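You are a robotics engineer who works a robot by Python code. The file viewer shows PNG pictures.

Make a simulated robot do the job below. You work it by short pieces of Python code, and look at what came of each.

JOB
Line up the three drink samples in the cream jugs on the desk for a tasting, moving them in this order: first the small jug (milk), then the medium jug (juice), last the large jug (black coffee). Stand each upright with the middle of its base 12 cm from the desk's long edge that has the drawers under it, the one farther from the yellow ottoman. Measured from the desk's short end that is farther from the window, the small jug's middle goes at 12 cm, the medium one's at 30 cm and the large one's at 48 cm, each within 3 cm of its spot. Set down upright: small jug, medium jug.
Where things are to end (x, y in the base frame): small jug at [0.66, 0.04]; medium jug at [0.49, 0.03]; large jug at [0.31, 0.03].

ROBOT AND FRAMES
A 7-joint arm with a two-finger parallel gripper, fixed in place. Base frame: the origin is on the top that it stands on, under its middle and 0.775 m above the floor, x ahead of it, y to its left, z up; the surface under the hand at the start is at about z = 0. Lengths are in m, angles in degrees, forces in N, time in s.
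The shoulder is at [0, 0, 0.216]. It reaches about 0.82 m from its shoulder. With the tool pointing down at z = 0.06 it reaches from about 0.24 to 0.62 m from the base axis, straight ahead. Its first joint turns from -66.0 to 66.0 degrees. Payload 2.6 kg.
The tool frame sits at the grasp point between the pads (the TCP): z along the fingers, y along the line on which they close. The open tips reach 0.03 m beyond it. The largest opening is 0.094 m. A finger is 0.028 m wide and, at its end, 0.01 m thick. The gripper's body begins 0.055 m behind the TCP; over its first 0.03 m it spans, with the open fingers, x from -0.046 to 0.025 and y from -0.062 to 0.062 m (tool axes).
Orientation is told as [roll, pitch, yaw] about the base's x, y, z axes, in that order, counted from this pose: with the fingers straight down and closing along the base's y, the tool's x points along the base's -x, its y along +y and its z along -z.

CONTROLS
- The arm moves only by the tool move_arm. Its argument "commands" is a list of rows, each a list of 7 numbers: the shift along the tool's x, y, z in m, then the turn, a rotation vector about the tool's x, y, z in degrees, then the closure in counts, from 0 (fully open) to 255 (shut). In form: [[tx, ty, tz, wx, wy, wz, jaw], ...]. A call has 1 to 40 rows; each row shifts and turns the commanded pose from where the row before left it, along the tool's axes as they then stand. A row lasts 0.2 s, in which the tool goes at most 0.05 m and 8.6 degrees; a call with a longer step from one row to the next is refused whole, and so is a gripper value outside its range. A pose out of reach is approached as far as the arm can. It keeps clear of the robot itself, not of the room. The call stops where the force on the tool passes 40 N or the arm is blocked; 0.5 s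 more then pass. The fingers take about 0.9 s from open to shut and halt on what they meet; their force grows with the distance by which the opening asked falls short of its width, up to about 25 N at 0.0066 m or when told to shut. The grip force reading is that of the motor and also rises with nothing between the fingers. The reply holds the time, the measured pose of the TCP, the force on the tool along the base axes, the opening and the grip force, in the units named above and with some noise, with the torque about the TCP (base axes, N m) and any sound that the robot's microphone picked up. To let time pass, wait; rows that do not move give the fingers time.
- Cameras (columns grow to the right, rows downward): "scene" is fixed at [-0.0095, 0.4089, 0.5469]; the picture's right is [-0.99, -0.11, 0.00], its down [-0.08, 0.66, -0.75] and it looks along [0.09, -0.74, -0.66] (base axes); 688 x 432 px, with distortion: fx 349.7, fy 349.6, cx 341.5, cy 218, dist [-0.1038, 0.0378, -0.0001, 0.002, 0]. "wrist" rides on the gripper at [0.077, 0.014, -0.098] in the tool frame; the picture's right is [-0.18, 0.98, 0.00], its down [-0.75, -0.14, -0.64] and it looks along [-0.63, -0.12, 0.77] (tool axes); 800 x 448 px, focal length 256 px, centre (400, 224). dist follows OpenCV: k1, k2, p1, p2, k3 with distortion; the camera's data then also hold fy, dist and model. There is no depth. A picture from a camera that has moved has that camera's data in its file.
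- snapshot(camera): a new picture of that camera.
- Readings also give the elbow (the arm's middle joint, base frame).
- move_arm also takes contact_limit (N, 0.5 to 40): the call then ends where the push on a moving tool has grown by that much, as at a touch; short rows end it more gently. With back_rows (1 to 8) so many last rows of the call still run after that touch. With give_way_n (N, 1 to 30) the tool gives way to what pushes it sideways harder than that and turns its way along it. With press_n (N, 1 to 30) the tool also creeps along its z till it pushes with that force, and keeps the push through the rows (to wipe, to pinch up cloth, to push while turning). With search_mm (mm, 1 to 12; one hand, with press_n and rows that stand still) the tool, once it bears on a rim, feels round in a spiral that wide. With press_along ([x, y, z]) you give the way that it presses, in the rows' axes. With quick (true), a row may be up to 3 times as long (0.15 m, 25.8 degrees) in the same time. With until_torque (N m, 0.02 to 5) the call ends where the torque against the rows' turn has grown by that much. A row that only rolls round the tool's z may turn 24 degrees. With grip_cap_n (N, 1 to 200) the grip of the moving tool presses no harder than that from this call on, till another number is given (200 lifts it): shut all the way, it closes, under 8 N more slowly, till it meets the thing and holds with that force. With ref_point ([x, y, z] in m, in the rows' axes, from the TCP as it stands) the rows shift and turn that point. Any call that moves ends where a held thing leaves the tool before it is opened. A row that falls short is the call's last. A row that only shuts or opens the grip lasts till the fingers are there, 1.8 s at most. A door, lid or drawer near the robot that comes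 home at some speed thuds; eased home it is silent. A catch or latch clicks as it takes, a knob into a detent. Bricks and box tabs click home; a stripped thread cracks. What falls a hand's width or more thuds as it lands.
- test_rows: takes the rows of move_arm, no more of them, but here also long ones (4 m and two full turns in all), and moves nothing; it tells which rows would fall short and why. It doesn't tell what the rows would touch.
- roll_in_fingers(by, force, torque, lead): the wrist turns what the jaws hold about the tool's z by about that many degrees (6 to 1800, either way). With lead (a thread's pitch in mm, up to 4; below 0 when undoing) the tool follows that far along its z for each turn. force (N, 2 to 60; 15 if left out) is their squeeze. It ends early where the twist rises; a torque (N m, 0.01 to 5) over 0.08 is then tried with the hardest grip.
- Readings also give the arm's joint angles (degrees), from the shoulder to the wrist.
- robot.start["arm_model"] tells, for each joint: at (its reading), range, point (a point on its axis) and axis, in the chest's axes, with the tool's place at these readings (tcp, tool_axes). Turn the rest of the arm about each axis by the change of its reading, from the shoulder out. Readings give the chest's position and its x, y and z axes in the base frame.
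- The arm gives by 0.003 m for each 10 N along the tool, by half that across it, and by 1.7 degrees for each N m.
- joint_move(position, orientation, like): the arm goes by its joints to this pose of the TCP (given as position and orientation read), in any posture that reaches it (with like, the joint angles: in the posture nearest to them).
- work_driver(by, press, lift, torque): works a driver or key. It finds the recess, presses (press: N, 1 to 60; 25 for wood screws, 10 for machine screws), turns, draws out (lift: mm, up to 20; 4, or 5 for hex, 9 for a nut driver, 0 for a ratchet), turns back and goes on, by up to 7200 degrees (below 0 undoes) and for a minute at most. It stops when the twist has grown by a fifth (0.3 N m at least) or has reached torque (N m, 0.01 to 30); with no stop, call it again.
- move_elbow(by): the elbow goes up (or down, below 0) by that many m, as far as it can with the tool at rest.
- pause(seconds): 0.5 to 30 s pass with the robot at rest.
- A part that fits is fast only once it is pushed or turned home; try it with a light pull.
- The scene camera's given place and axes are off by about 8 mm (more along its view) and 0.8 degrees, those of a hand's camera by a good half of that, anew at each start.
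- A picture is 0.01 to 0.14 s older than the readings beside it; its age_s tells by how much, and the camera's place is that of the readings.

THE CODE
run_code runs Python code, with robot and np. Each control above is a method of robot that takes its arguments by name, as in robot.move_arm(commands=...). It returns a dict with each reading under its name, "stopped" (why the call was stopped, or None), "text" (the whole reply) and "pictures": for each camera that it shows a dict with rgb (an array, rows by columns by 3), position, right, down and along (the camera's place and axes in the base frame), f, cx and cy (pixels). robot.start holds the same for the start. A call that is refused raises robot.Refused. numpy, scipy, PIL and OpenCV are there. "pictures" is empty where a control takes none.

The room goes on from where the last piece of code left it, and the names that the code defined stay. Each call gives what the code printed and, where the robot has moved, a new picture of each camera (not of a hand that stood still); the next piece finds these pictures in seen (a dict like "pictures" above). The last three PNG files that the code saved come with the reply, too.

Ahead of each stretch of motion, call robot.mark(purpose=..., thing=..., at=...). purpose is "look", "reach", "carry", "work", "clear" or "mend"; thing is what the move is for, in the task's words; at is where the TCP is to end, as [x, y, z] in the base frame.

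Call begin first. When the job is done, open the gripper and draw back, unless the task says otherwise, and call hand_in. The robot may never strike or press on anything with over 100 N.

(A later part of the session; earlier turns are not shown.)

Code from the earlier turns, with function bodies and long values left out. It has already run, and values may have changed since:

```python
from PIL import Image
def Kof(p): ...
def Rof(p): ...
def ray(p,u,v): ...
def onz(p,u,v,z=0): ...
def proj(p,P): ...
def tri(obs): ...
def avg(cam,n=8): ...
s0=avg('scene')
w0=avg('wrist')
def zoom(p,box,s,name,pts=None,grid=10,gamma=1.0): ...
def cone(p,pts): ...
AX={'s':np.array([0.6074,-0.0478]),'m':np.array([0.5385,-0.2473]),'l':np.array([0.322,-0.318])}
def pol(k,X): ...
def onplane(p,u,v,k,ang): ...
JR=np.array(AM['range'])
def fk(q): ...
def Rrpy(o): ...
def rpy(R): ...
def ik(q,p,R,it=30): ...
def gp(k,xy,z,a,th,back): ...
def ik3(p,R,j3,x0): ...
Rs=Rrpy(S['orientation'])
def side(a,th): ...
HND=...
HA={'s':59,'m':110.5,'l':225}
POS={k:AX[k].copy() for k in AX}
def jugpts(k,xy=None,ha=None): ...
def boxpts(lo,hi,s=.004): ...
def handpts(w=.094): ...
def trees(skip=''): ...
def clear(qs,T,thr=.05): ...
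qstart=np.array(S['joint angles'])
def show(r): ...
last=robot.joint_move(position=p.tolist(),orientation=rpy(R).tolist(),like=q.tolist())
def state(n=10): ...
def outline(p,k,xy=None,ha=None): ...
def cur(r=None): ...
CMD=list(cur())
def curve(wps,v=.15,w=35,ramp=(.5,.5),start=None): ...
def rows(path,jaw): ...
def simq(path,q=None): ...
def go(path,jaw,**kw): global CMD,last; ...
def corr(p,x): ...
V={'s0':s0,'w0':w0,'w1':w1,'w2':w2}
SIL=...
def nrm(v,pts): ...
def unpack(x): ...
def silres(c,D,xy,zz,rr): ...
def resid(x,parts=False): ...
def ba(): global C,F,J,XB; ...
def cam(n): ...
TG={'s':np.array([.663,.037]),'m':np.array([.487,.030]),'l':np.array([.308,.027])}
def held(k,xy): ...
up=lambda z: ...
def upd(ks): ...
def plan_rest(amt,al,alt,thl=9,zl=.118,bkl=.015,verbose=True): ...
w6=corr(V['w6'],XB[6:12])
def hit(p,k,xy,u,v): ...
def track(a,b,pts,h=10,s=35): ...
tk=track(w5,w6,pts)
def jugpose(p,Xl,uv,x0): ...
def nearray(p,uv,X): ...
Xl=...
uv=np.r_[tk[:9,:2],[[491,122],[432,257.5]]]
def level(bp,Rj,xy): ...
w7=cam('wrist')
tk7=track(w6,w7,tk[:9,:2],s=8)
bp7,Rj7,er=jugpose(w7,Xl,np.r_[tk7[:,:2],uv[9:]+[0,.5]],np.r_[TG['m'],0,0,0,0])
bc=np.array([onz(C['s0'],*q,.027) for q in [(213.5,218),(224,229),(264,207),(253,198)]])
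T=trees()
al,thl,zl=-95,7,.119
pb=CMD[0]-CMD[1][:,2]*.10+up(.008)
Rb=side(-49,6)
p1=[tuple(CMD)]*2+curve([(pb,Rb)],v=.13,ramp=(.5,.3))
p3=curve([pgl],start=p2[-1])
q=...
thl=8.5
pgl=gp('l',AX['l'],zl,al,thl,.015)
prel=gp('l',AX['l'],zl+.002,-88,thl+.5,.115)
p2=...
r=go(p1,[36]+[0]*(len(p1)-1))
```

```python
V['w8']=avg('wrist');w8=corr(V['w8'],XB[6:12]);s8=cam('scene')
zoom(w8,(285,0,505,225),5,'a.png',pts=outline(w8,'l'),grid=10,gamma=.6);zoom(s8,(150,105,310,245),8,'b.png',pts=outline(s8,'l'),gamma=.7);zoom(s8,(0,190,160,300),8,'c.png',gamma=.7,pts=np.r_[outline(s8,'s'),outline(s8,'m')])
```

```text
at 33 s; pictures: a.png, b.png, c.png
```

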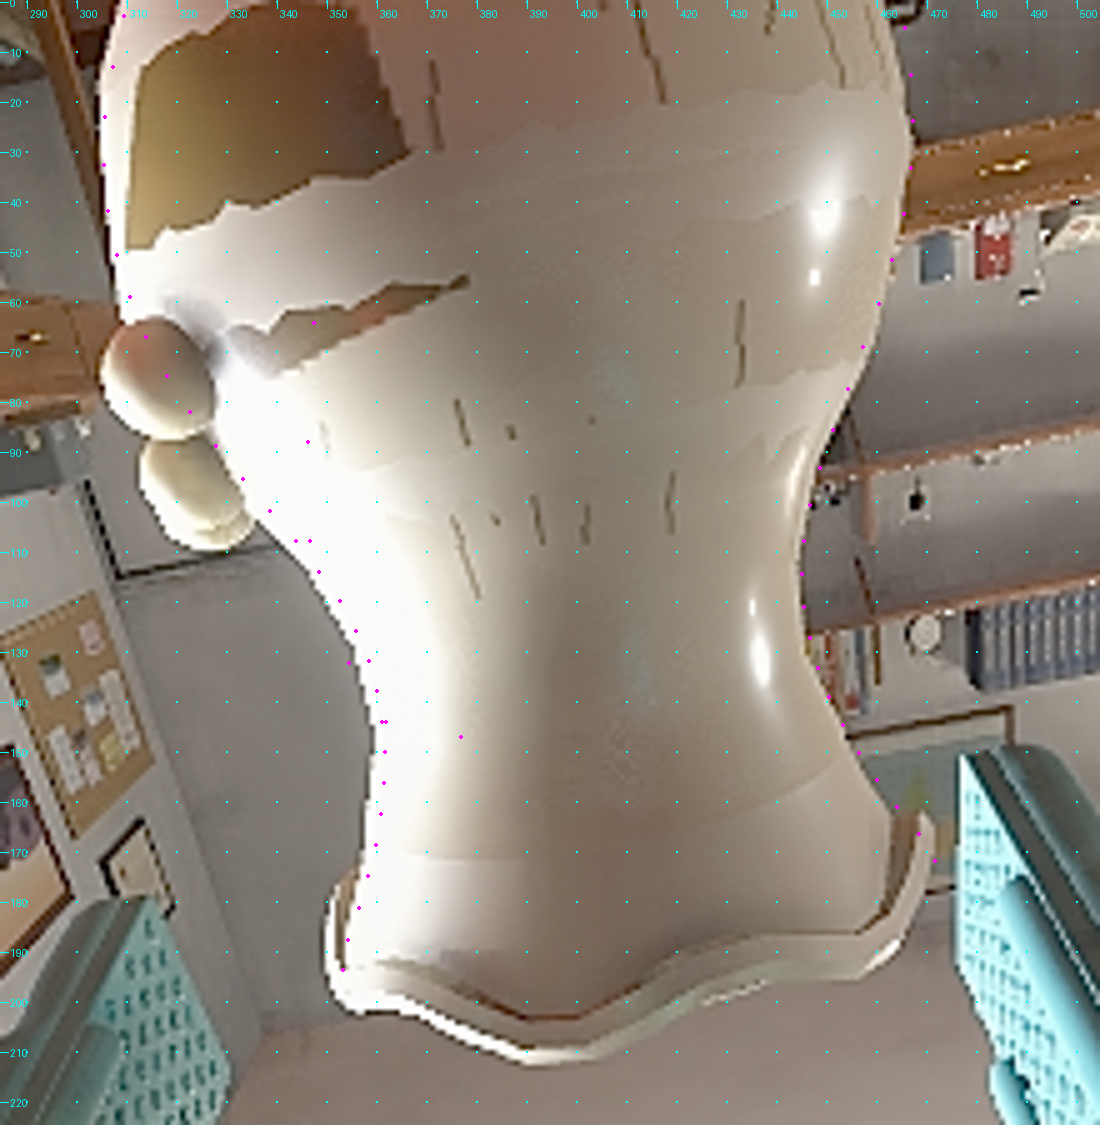

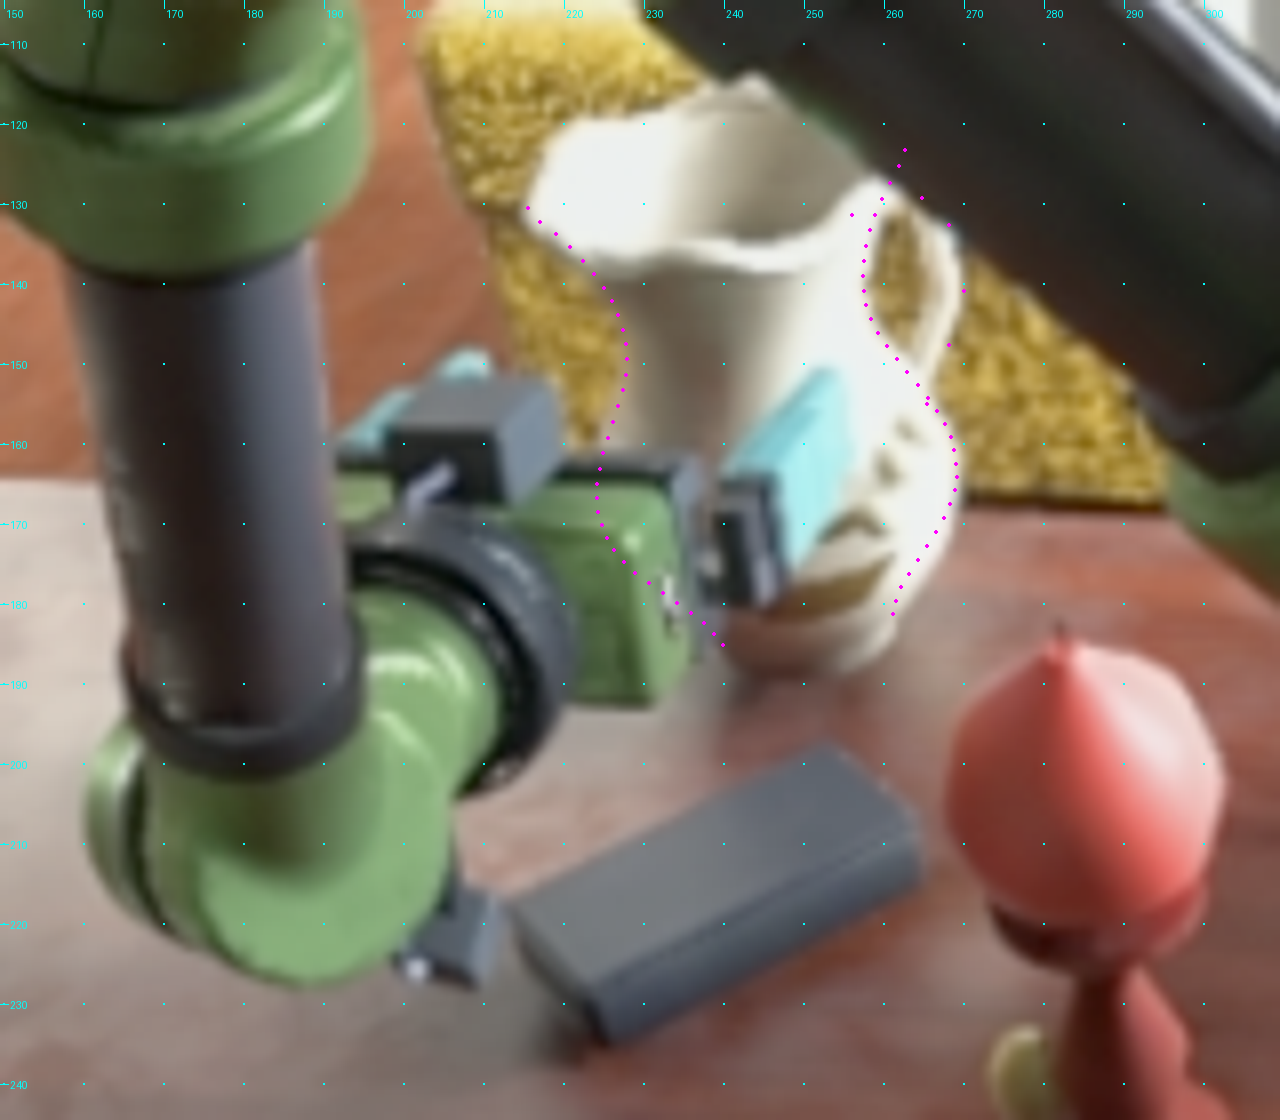

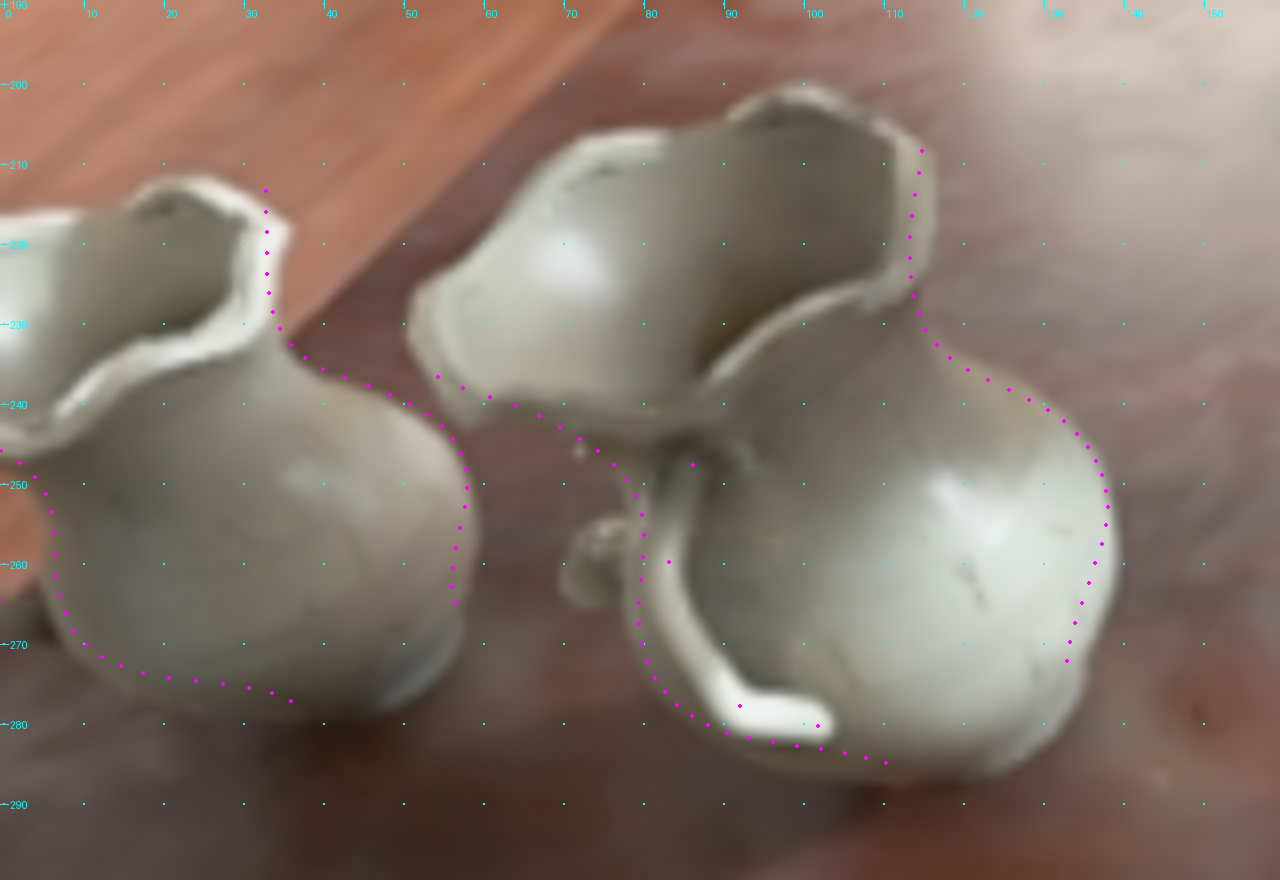

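```python
SIL['l']['w8']=[(308.5,0),(305,13),(304.3,28),(305.5,45),(308,59),(338,105),(346,114),(352,124),(357,134),(359,147),(358,163),(356.5,173),(462,0),(466,15),(467.3,28),(465,44),(461.5,60),(458,72),(451,87),(446,100),(444.5,114),(446,130),(453,145),(461,158)]
ba();upd('l');HA['l']=233;HND['l']=[(.04,.135),(.07,.133),(.078,.12),(.08,.096),(.072,.078),(.057,.06)]
print([pol('l',tri([(C['w8'],*a),(C['w6'],*b)])[0]) for a,b in [((316.5,75),(11,163)),((323,98),(27,176))]])
T=trees()
Rc=cur()[1];print(cur()[0],V['w8']['position']-Rc@(Rs.T@(w0['position']-fk(qstart)[0])))
CMD[0]=cur()[0]
al=-93
pgl=gp('l',AX['l'],zl,al,thl,.015)
path=curve([gp('l',AX['l'],zl,al+1,thl,.075),pgl],v=.09,ramp=(.5,1.0));qs,e=simq(path);print(pgl[0],len(path),qs[-1].round(),clear(qs,T))
```

```text
[-0.0012  0.0036  0.0096 -0.0075  0.0045  0.0051  0.0008  0.0031 -0.0083
  0.0002 -0.0025 -0.0013  0.0129  0.0285] {'prior': 0.85, 'fing': 0.87, 'orn': 0.47, 'h0': 0.46, 'h1': 0.19, 'h2': 0.79, 'h3': 0.46, 'corner': 0.32, 'box': 0.63, 'z': 0.13, 'ss0': 0.66, 'sw0': 0.4, 'sw1': 0.35, 'sw2': 0.36, 'sp': 0.34, 'ms0': 0.53, 'mw0': 0.32, 'mw1': 0.17, 'mw2': 0.34, 'mw4': 0.39, 'mp': 0.42, 'ls0': 0.73, 'lw0': 0.19, 'lw4': 0.44, 'lw6': 0.26, 'lw8': 0.35, 'lp': 0.41}
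s [ 0.6069 -0.0466] [[0.     0.01   0.02   0.03   0.04   0.05   0.06   0.07   0.08   0.09
  0.1    0.11   0.12  ]
 [0.0209 0.0257 0.0329 0.0394 0.0429 0.043  0.0403 0.0353 0.0301 0.0279
  0.0295 0.0334 0.0387]]
m [ 0.544  -0.2518] [[0.     0.0125 0.025  0.0375 0.05   0.0625 0.075  0.0875 0.1    0.1125
  0.125  0.1375 0.15  ]
 [0.0246 0.0318 0.0409 0.0486 0.0521 0.052  0.0484 0.0414 0.0354 0.034
  0.0365 0.0416 0.0486]]
l [ 0.3234 -0.3169] [[0.     0.0133 0.0267 0.04   0.0533 0.0667 0.08   0.0933 0.1067 0.12
  0.1333 0.1467 0.16  ]
 [0.0275 0.0351 0.0446 0.0529 0.0568 0.0565 0.0521 0.045  0.0388 0.0368
  0.0392 0.0447 0.0519]]
orn [ 0.5821 -0.2173  0.0806] [ 0.0514 42.1681  0.0806]
h0 [ 0.5243 -0.202   0.0577] [  0.0536 111.6012   0.0577]
h1 [ 0.5202 -0.1857  0.0849] [  0.0702 109.8197   0.0849]
h2 [ 0.5238 -0.193   0.1218] [  0.0622 109.0223   0.1218]
h3 [ 0.5306 -0.2162  0.1266] [  0.038  110.7012   0.1266]
corner [ 0.7989 -0.3678 -0.0003] [  0.28   -24.4625  -0.0003]
box [ 0.3511 -0.1407  0.026 ] [  0.2227 150.0646   0.026 ]
[array([  0.0636, 135.6154,   0.0708]), array([  0.0569, 152.0323,   0.0849])]
[ 0.3177 -0.2044  0.1398] [ 0.3158 -0.2063  0.1415]
[ 0.3242 -0.3021  0.1212] 10 [ -3.  43. -24. 120. 108. -75.   4.] {('fing', 'l'): (0.0068, 6), ('cam', 'box'): (0.0088, 6), ('cam', 'desk'): (0.0324, 9), ('body', 'l'): (0.0076, 9), ('back', 'l'): (0.0375, 9)}
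at 33 s; pictures: none, as the robot has not moved
```

```python
go(path+[path[-1]]*2,[0]*(len(path)+1)+[255],grip_cap_n=25);
w9=cam('wrist');s9=cam('scene')
zoom(w9,(200,0,570,300),4,'a.png',pts=outline(w9,'l'),grid=20,gamma=.6);zoom(s9,(170,105,310,245),8,'b.png',gamma=.7,pts=np.r_[outline(s9,'l'),proj(s9,bc)])
```

```text
{'stopped': None, 'clock': 36.3, 'position': [0.3244, -0.3036, 0.121], 'orientation': [-0.3, -81.3, -92.8], 'wrist_force': [-0.1, -0.4, 0.0], 'torque': [0.01, 0.02, -0.03], 'width': 0.0801, 'grip_force': 24.8, 'joint angles': [-3.8, 43.5, -24.2, 120.0, 107.8, -73.9, 2.9]} ['mean force: [-0.44, 0.02, -0.03]', "joints allow a turn about the tool's z of: [230.0, -180.0]"]
 aim [ 0.3242 -0.3021  0.1212] [  0.  -81.5 -93. ] fk [ 0.3256 -0.3025  0.121 ] rot err [ 0.1912  0.0301 -0.0924]
at 36 s; pictures: scene, wrist, a.png, b.png
```

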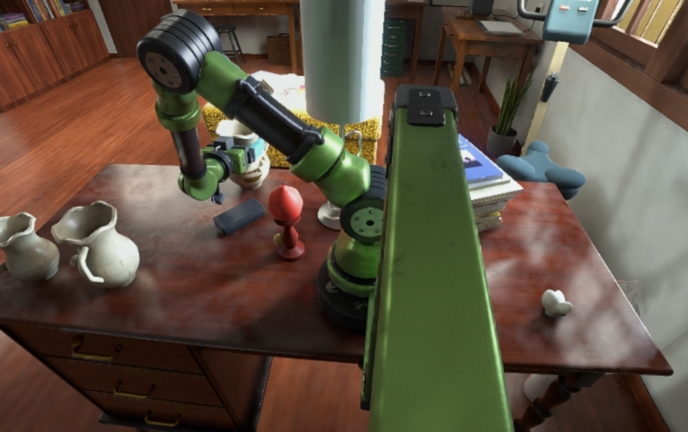

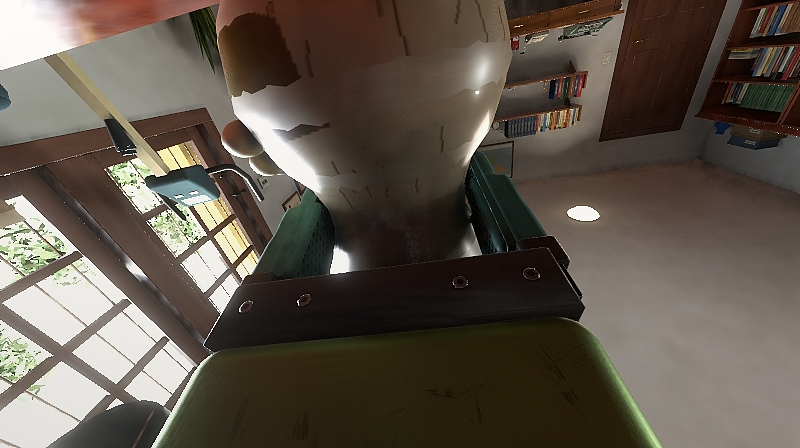

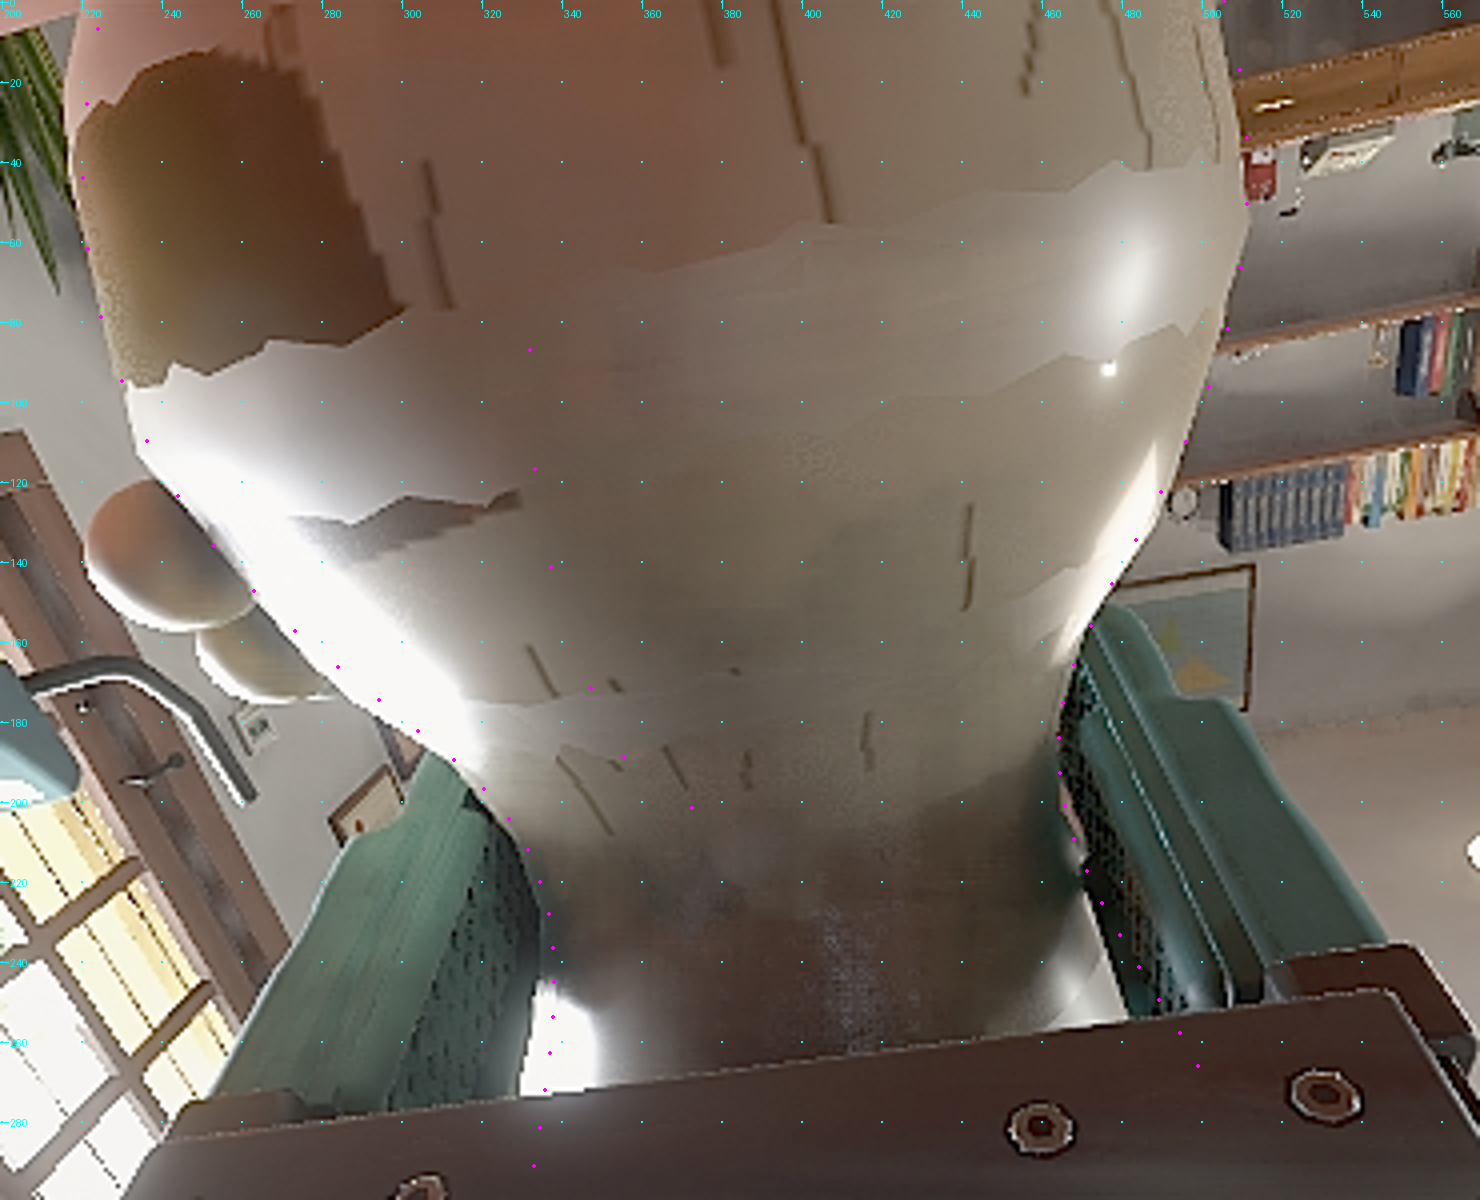

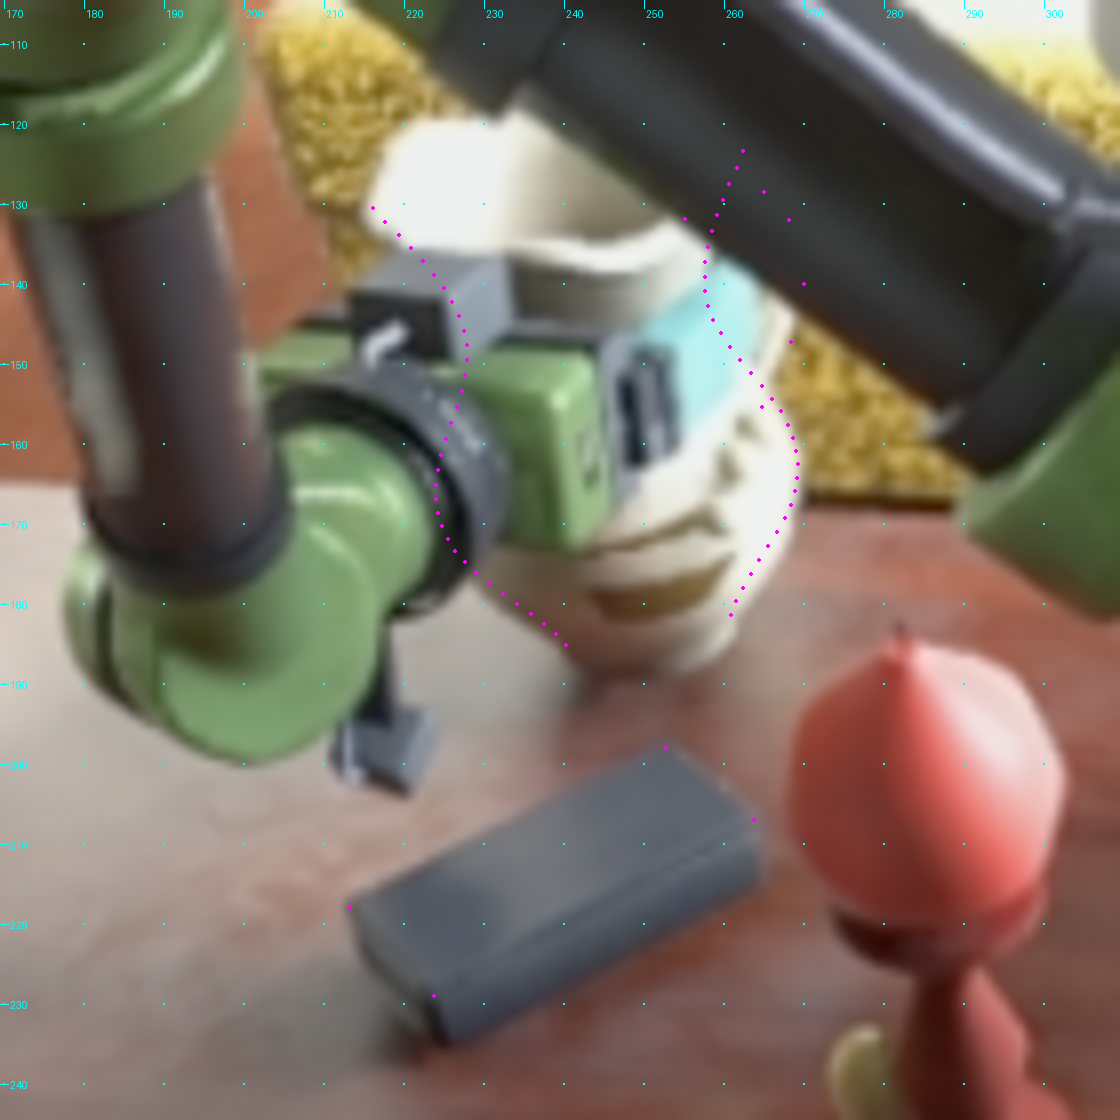

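```python
hl=held('l',AX['l']);JL=(jugpts('l')[::5]-CMD[0])@CMD[1];TL=trees('l')
def plan_l(alt):
    Rt=side(alt,thl-2);pt=np.r_[TG['l'],0]-Rt@hl;p0=CMD[0]
    c=curve([(p0+up(.045),CMD[1]),(p0*.85+pt*.15+up(.06),side(-90,thl-1)),(p0*.45+pt*.55+up(.06),side(-79,thl-2)),(pt+up(.04),Rt),(pt+up(.013),Rt)],v=.11,ramp=(1.2,1.0))
    return c,pt,Rt
for alt in(-55,-60,-66):
    c,pt,Rt=plan_l(alt);qs,e=simq(c);print(alt,len(c),e,qs[-1].round(),np.minimum(qs-JR[:,0],JR[:,1]-qs).min(),clear(qs,TL))
    print('   held',{k:round(min(t.query(JL@R.T+p)[0].min() for p,R in c),3) for k,t in TL.items()})
    R3=side(alt,3);c2=curve([(pt,R3)],start=c[-1]);c3=curve([(pt-R3[:,2]*.06,R3),(pt-R3[:,2]*.115+up(.04),side(alt+8,14))],start=c2[-1]);q2,e=simq(c2+c3,qs[-1]);print('   retreat',e,q2[len(c2)-1].round(),q2[-1].round(),fk(q2[-1])[2][[3,5]].round(2).tolist())
    print('   ',robot.test_rows(commands=rows(c+c2[-1:]+c3,255))['text'])
```

```text
-55 24 4.686639139892203e-06 [ -53.   34.   -5.  136.  136. -100.   21.] 8.267572659767893 {('cam', 'box'): (0.0095, 0), ('cam', 'desk'): (0.0329, 0), ('body', 'candle'): (0.0479, 12), ('fing', 'candle'): (0.0481, 13)}
   held {'s': np.float64(0.258), 'm': np.float64(0.071), 'box': np.float64(0.027), 'candle': np.float64(0.064)}
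   retreat 9.355764158012213e-06 [ -55.   40.   -6.  135.  137. -102.   25.] [ -64.   24.    7.  134.  154. -109.   16.] [[0.06, 0.14, 0.49], [0.1, 0.28, 0.22]]
    every row is in reach
-60 24 4.685635542240863e-06 [ -53.   35.   -6.  133.  141. -102.   19.] 10.046951077475711 {('cam', 'box'): (0.0095, 0), ('cam', 'desk'): (0.0329, 0), ('body', 'candle'): (0.0491, 12), ('fing', 'candle'): (0.0497, 13)}
   held {'s': np.float64(0.258), 'm': np.float64(0.071), 'box': np.float64(0.028), 'candle': np.float64(0.064)}
   retreat 9.287355412494988e-06 [ -54.   41.   -7.  131.  142. -103.   23.] [ -64.   26.    4.  128.  158. -111.   15.] [[0.07, 0.15, 0.48], [0.12, 0.3, 0.22]]
    every row is in reach
-66 24 4.679561823327926e-06 [ -52.   37.   -7.  128.  147. -104.   17.] 11.306883877953112 {('cam', 'box'): (0.0095, 0), ('cam', 'desk'): (0.0329, 0)}
   held {'s': np.float64(0.258), 'm': np.float64(0.071), 'box': np.float64(0.027), 'candle': np.float64(0.065)}
   retreat 7.879191743456689e-06 [ -54.   42.   -8.  127.  148. -105.   20.] [ -64.   29.    0.  122.  162. -113.   13.] [[0.08, 0.16, 0.47], [0.15, 0.31, 0.22]]
    every row is in reach
at 36 s; pictures: scene, wrist
```

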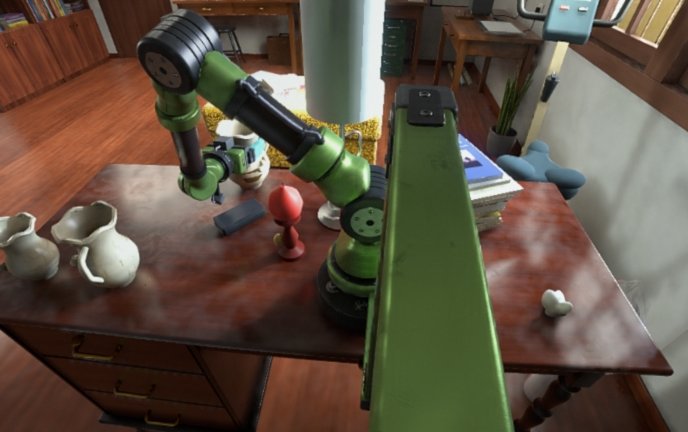

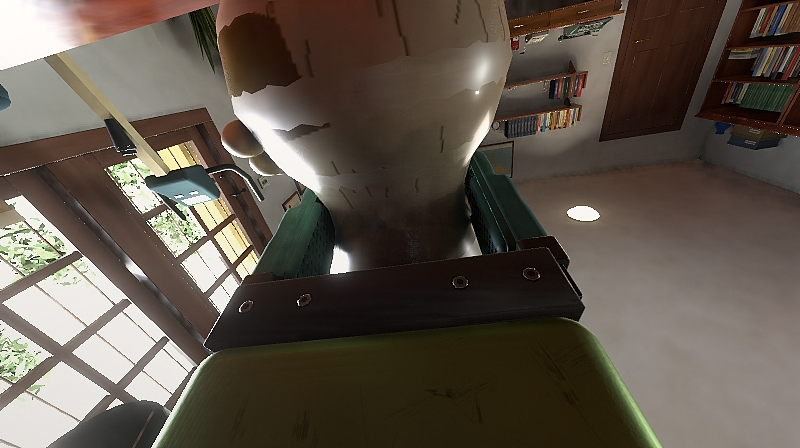

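```python
path,pt,Rt=plan_l(-62)
tr=robot.test_rows(commands=rows(path,255))['text'];assert 'every row' in tr
robot.mark(purpose='carry',thing='large jug',at=pt.round(3).tolist())
go(path,255)
w10=cam('wrist')
pts=[(306,40),(312,76),(300,76),(407,55),(328,123),(442,126),(441,152),(332,161),(353,171),(456,22),(487,41),(416,185),(386,192),(267,85),(352,208)]
tk=track(w9,w10,pts);print(np.c_[pts,tk])
Xl=np.array([hit(w9,'l',AX['l'],*q) for q in pts])-np.r_[AX['l'],0];ok=tk[:,2]>.6
bp,Rj,er=jugpose(w10,Xl[ok],tk[ok,:2],np.r_[TG['l'],.01,0,0,np.radians(31)]);print(bp,Rj.apply([0,0,1]),er)
zoom(w10,(200,0,570,300),4,'a.png',pts=tk[ok,:2],grid=20,gamma=.6)
```

```text
{'stopped': None, 'clock': 41.2, 'position': [0.3016, 0.0436, 0.1335], 'orientation': [0.2, -83.0, -62.3], 'wrist_force': [0.2, 0.3, -8.6], 'torque': [0.16, 0.06, -0.01], 'width': 0.0801, 'grip_force': 25.0, 'joint angles': [-51.4, 35.7, -5.3, 130.7, 142.8, -102.3, 17.9]} ["joints allow a turn about the tool's z of: [160.0, -230.0]"]
 aim [0.2991 0.0438 0.1336] [ -0.  -83.5 -62. ] fk [0.3023 0.0449 0.1331] rot err [ 0.4752  0.1782 -0.043 ]
[[306.      40.     306.      43.       0.9323]
 [312.      76.     312.      78.       0.9344]
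 [300.      76.     299.      78.       0.9582]
 [407.      55.     407.      56.       0.7851]
 [328.     123.     328.     124.       0.8577]
 [442.     126.     442.     127.       0.7741]
 [441.     152.     441.     153.       0.9418]
 [332.     161.     332.     162.       0.9462]
 [353.     171.     353.     172.       0.8925]
 [456.      22.     456.      23.       0.921 ]
 [487.      41.     487.      42.       0.822 ]
 [416.     185.     416.     186.       0.7403]
 [386.     192.     386.     193.       0.7609]
 [267.      85.     266.      87.       0.7769]
 [352.     208.     371.     197.       0.7692]]
[0.3111 0.0296 0.0125] [-0.0074  0.0149  0.9999] 18.54077664004683
at 41 s; pictures: scene, wrist, a.png
```

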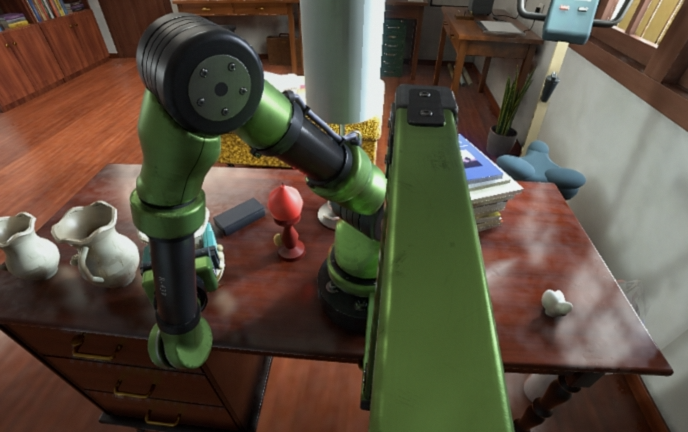

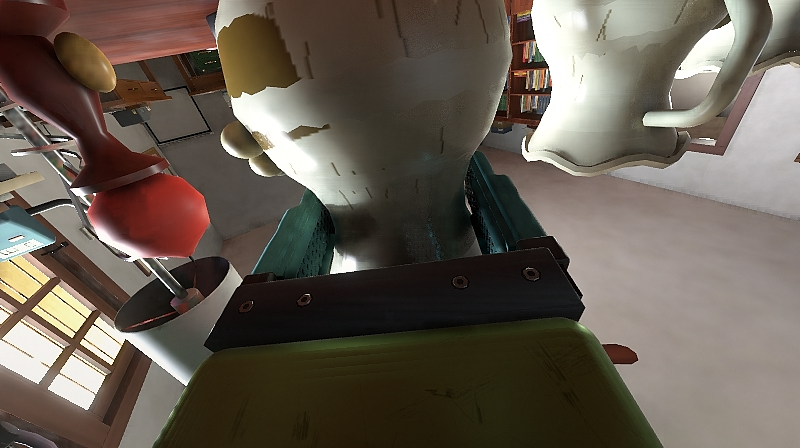

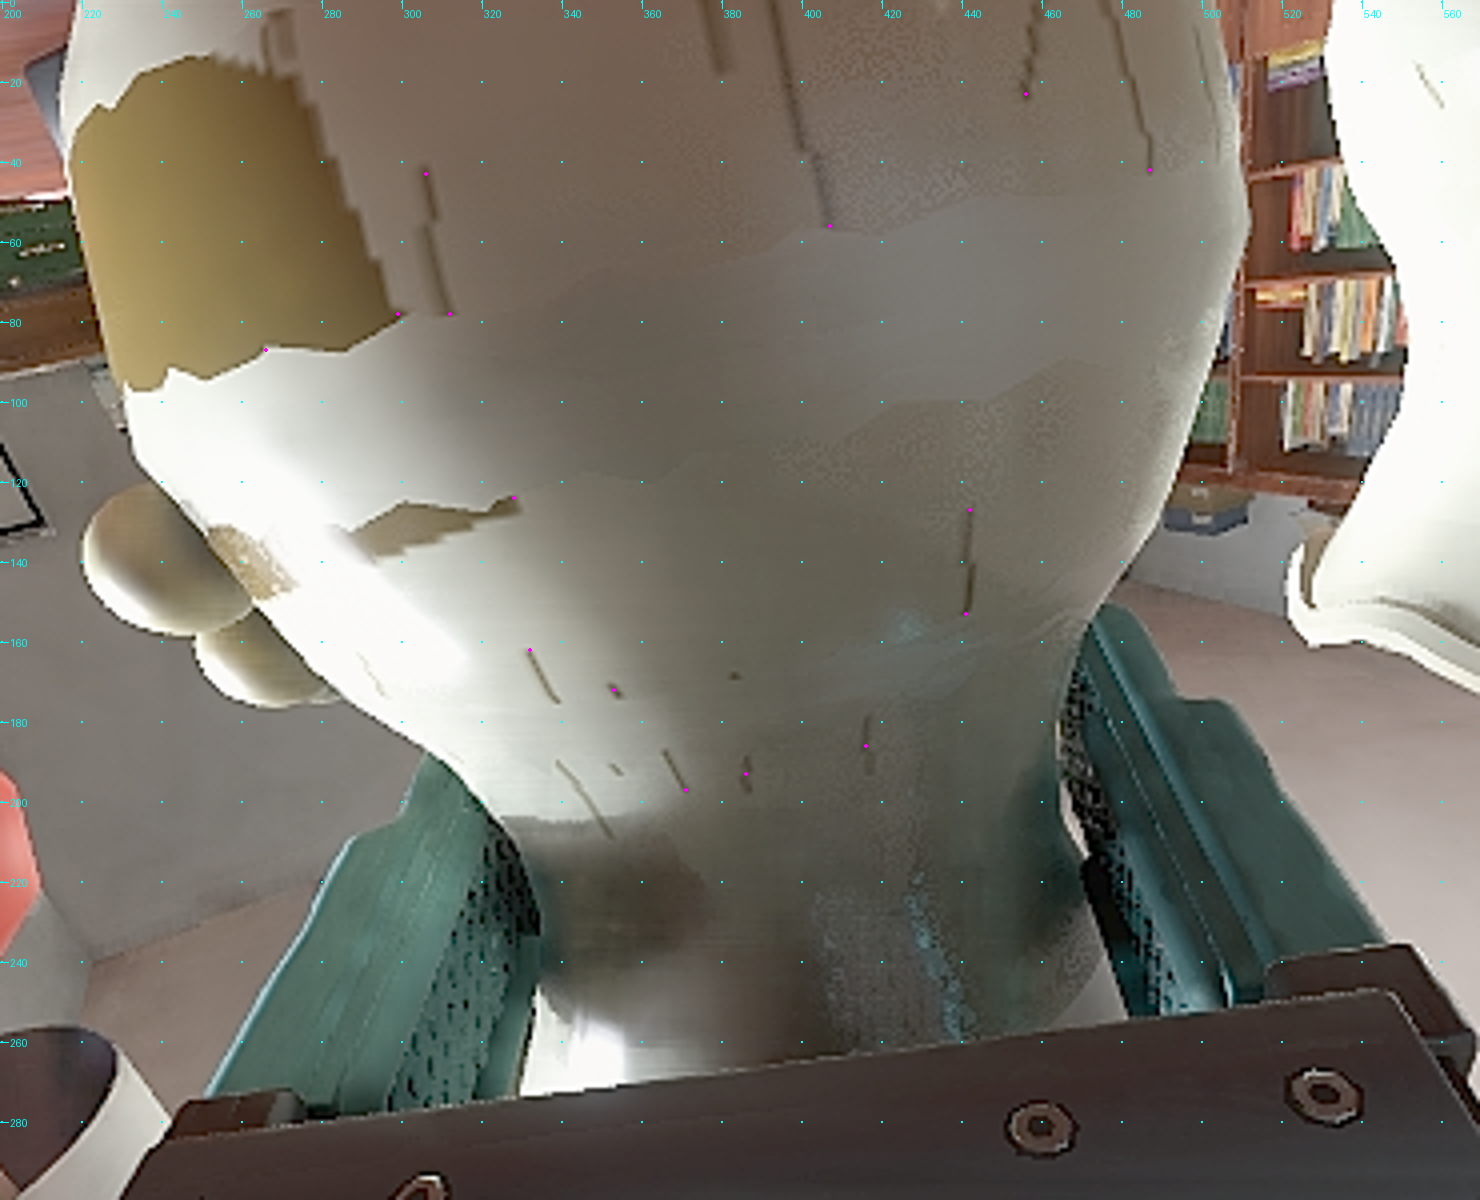

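```python
pl,Rl=level(bp,Rj,np.array([.309,.028]));print(pl,rpy(Rl))
path=curve([(pl+up(.006),Rl),(pl-up(.0018),Rl)],v=.014,w=7,ramp=(.4,.9))
go(path,255,contact_limit=10)
w11=cam('wrist');tk=track(w10,w11,tk[:14,:2],s=8)
bp,Rj,er=jugpose(w11,Xl[:14],tk[:,:2],np.r_[TG['l'],.0,0,0,np.radians(31)]);print(bp,Rj.apply([0,0,1]),er)
```

```text
[0.2978 0.0404 0.1214] [  0.1952 -82.5441 -62.1938]
{'stopped': "stopped in row 9: the force on the tool changed by as much as was asked; the commanded pose now lies on the row's line, as far along as the tool got", 'clock': 43.9, 'position': [0.298, 0.0408, 0.1218], 'orientation': [0.4, -82.4, -62.5], 'wrist_force': [-0.3, 0.2, -9.4], 'torque': [0.15, 0.06, 0.0], 'width': 0.08, 'grip_force': 25.2, 'joint angles': [-51.1, 37.4, -5.2, 131.3, 141.8, -100.3, 19.2]} ["joints allow a turn about the tool's z of: [160.0, -230.0]", "stopped in row 9: the force on the tool changed by as much as was asked; the commanded pose now lies on the row's line, as far along as the tool got"]
 aim [0.2978 0.0404 0.1196] [  0.1952 -82.5441 -62.1938] fk [0.2993 0.0404 0.1211] rot err [ 0.1827 -0.021  -0.1199]
[0.3051 0.0264 0.0007] [0.0006 0.0022 1.    ] 2.1305665333036927
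at 44 s; pictures: scene, wrist
```

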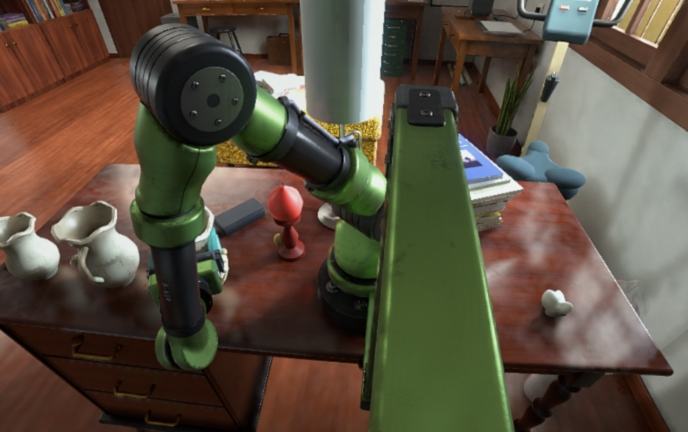

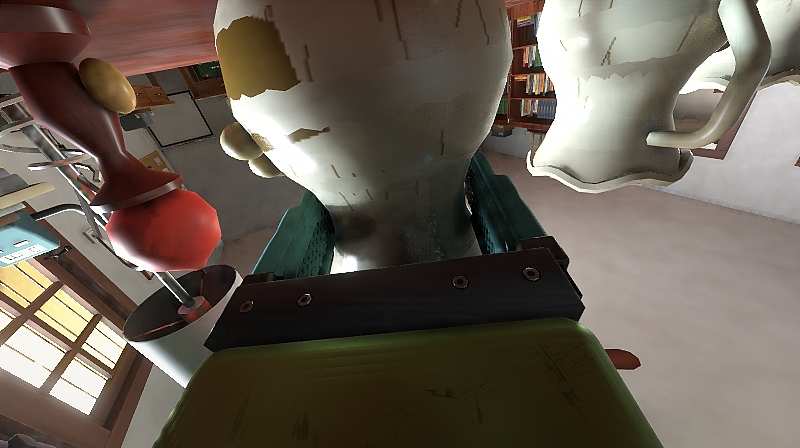

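```python
POS['l']=bp[:2]+[.001,0];HA['l']=264;T=trees()
p0=CMD[0]-up(.0008);R3=CMD[1]
pe=p0-R3[:,2]*.122+up(.025)+[.015,0,0]
path=[(p0,R3)]*4+curve([(p0-R3[:,2]*.085,R3),(pe,side(-57,12))],v=.11,ramp=(.6,.6),start=(p0,R3))
jw=[255,255,24]+[0]*(len(path)-3)
qs,e=simq(path);cl=clear(qs,T);mg=np.minimum(qs-JR[:,0],JR[:,1]-qs).min();print(len(path),e,qs[-1].round(),mg,cl,clear(qs[-1:],T,.1),fk(qs[-1])[2][3])
tr=robot.test_rows(commands=rows(path,jw))['text'];print(tr)
assert 'every row' in tr and min(v[0] for v in cl.values())>.004 and e<1e-3
robot.mark(purpose='clear',thing='large jug',at=pe.round(3).tolist())
go(path,jw);
```

```text
13 7.778830507328423e-06 [ -64.   31.    0.  123.  160. -113.   15.] 0.0 {('fing', 'l'): (0.0064, 0), ('body', 'l'): (0.0091, 0), ('back', 'l'): (0.039, 0), ('cam', 'desk'): (0.03, 0)} {('fing', 'l'): (0.0424, 0), ('cam', 'desk'): (0.0797, 0), ('upper', 'candle'): (0.0913, 0)} [0.08   0.1641 0.4681]
every row is in reach
{'stopped': None, 'clock': 47.5, 'position': [0.257, 0.15, 0.161], 'orientation': [-0.3, -78.2, -57.1], 'wrist_force': [-0.1, -0.5, 0.1], 'torque': [-0.03, -0.01, 0.05], 'width': 0.0941, 'grip_force': 0.0, 'joint angles': [-54.9, 31.7, 10.5, 121.8, 161.5, -119.5, 20.4]} ["joints allow a turn about the tool's z of: [150.0, -200.0]"]
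 aim [0.2573 0.1474 0.1617] [ -0. -78. -57.] fk [0.2585 0.1497 0.1617] rot err [-0.1466 -0.0556 -0.4168]
at 47 s; pictures: scene, wrist
```

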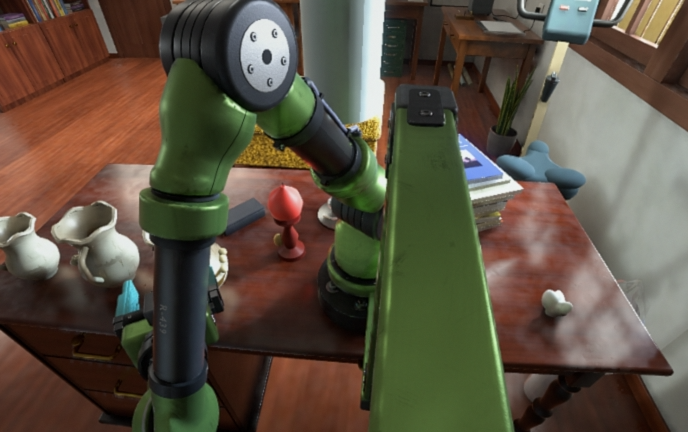

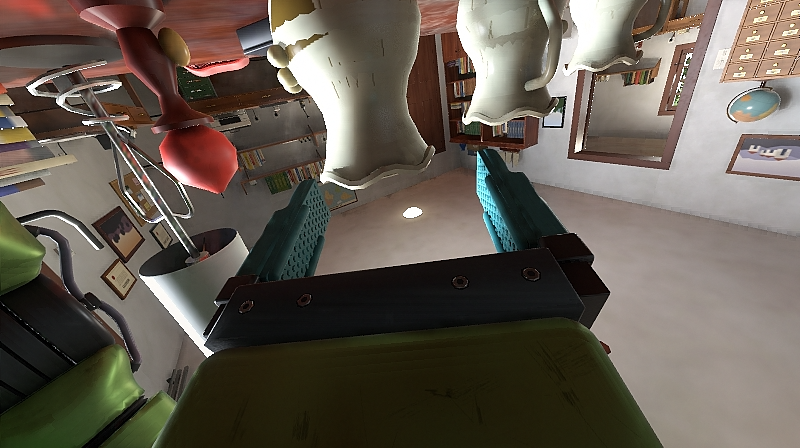

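```python
w12=cam('wrist');s12=cam('scene')
zoom(w12,(250,0,690,200),4,'a.png',pts=np.concatenate([outline(w12,k) for k in 'sml']),grid=0,gamma=.7)
Image.fromarray(np.r_[s0['rgb'][150:370,:380],s12['rgb'][150:370,:380]]).resize((1140,1320),Image.BICUBIC).save('b.png')
e1,e2,e3,e4=[onz(s12,*q)[:2] for q in [(0,318),(360,362),(0,264),(106.5,163.5)]]
dl=lambda p,a,b:abs((b-a)[0]*(p-a)[1]-(b-a)[1]*(p-a)[0])/np.linalg.norm(b-a)
for k in 'sml':print(k,POS[k],'from long edge %.3f, from short end %.3f'%(dl(POS[k],e1,e2),dl(POS[k],e3,e4)))
print(clear([last['joint angles']],T,.1))
```

```text
s [0.664 0.037] from long edge 0.116, from short end 0.119
m [0.4862 0.0313] from long edge 0.118, from short end 0.297
l [0.3061 0.0264] from long edge 0.119, from short end 0.477
{('fing', 'l'): (0.0436, 0), ('cam', 'desk'): (0.0795, 0), ('upper', 'candle'): (0.0913, 0)}
at 47 s; pictures: a.png, b.png
```

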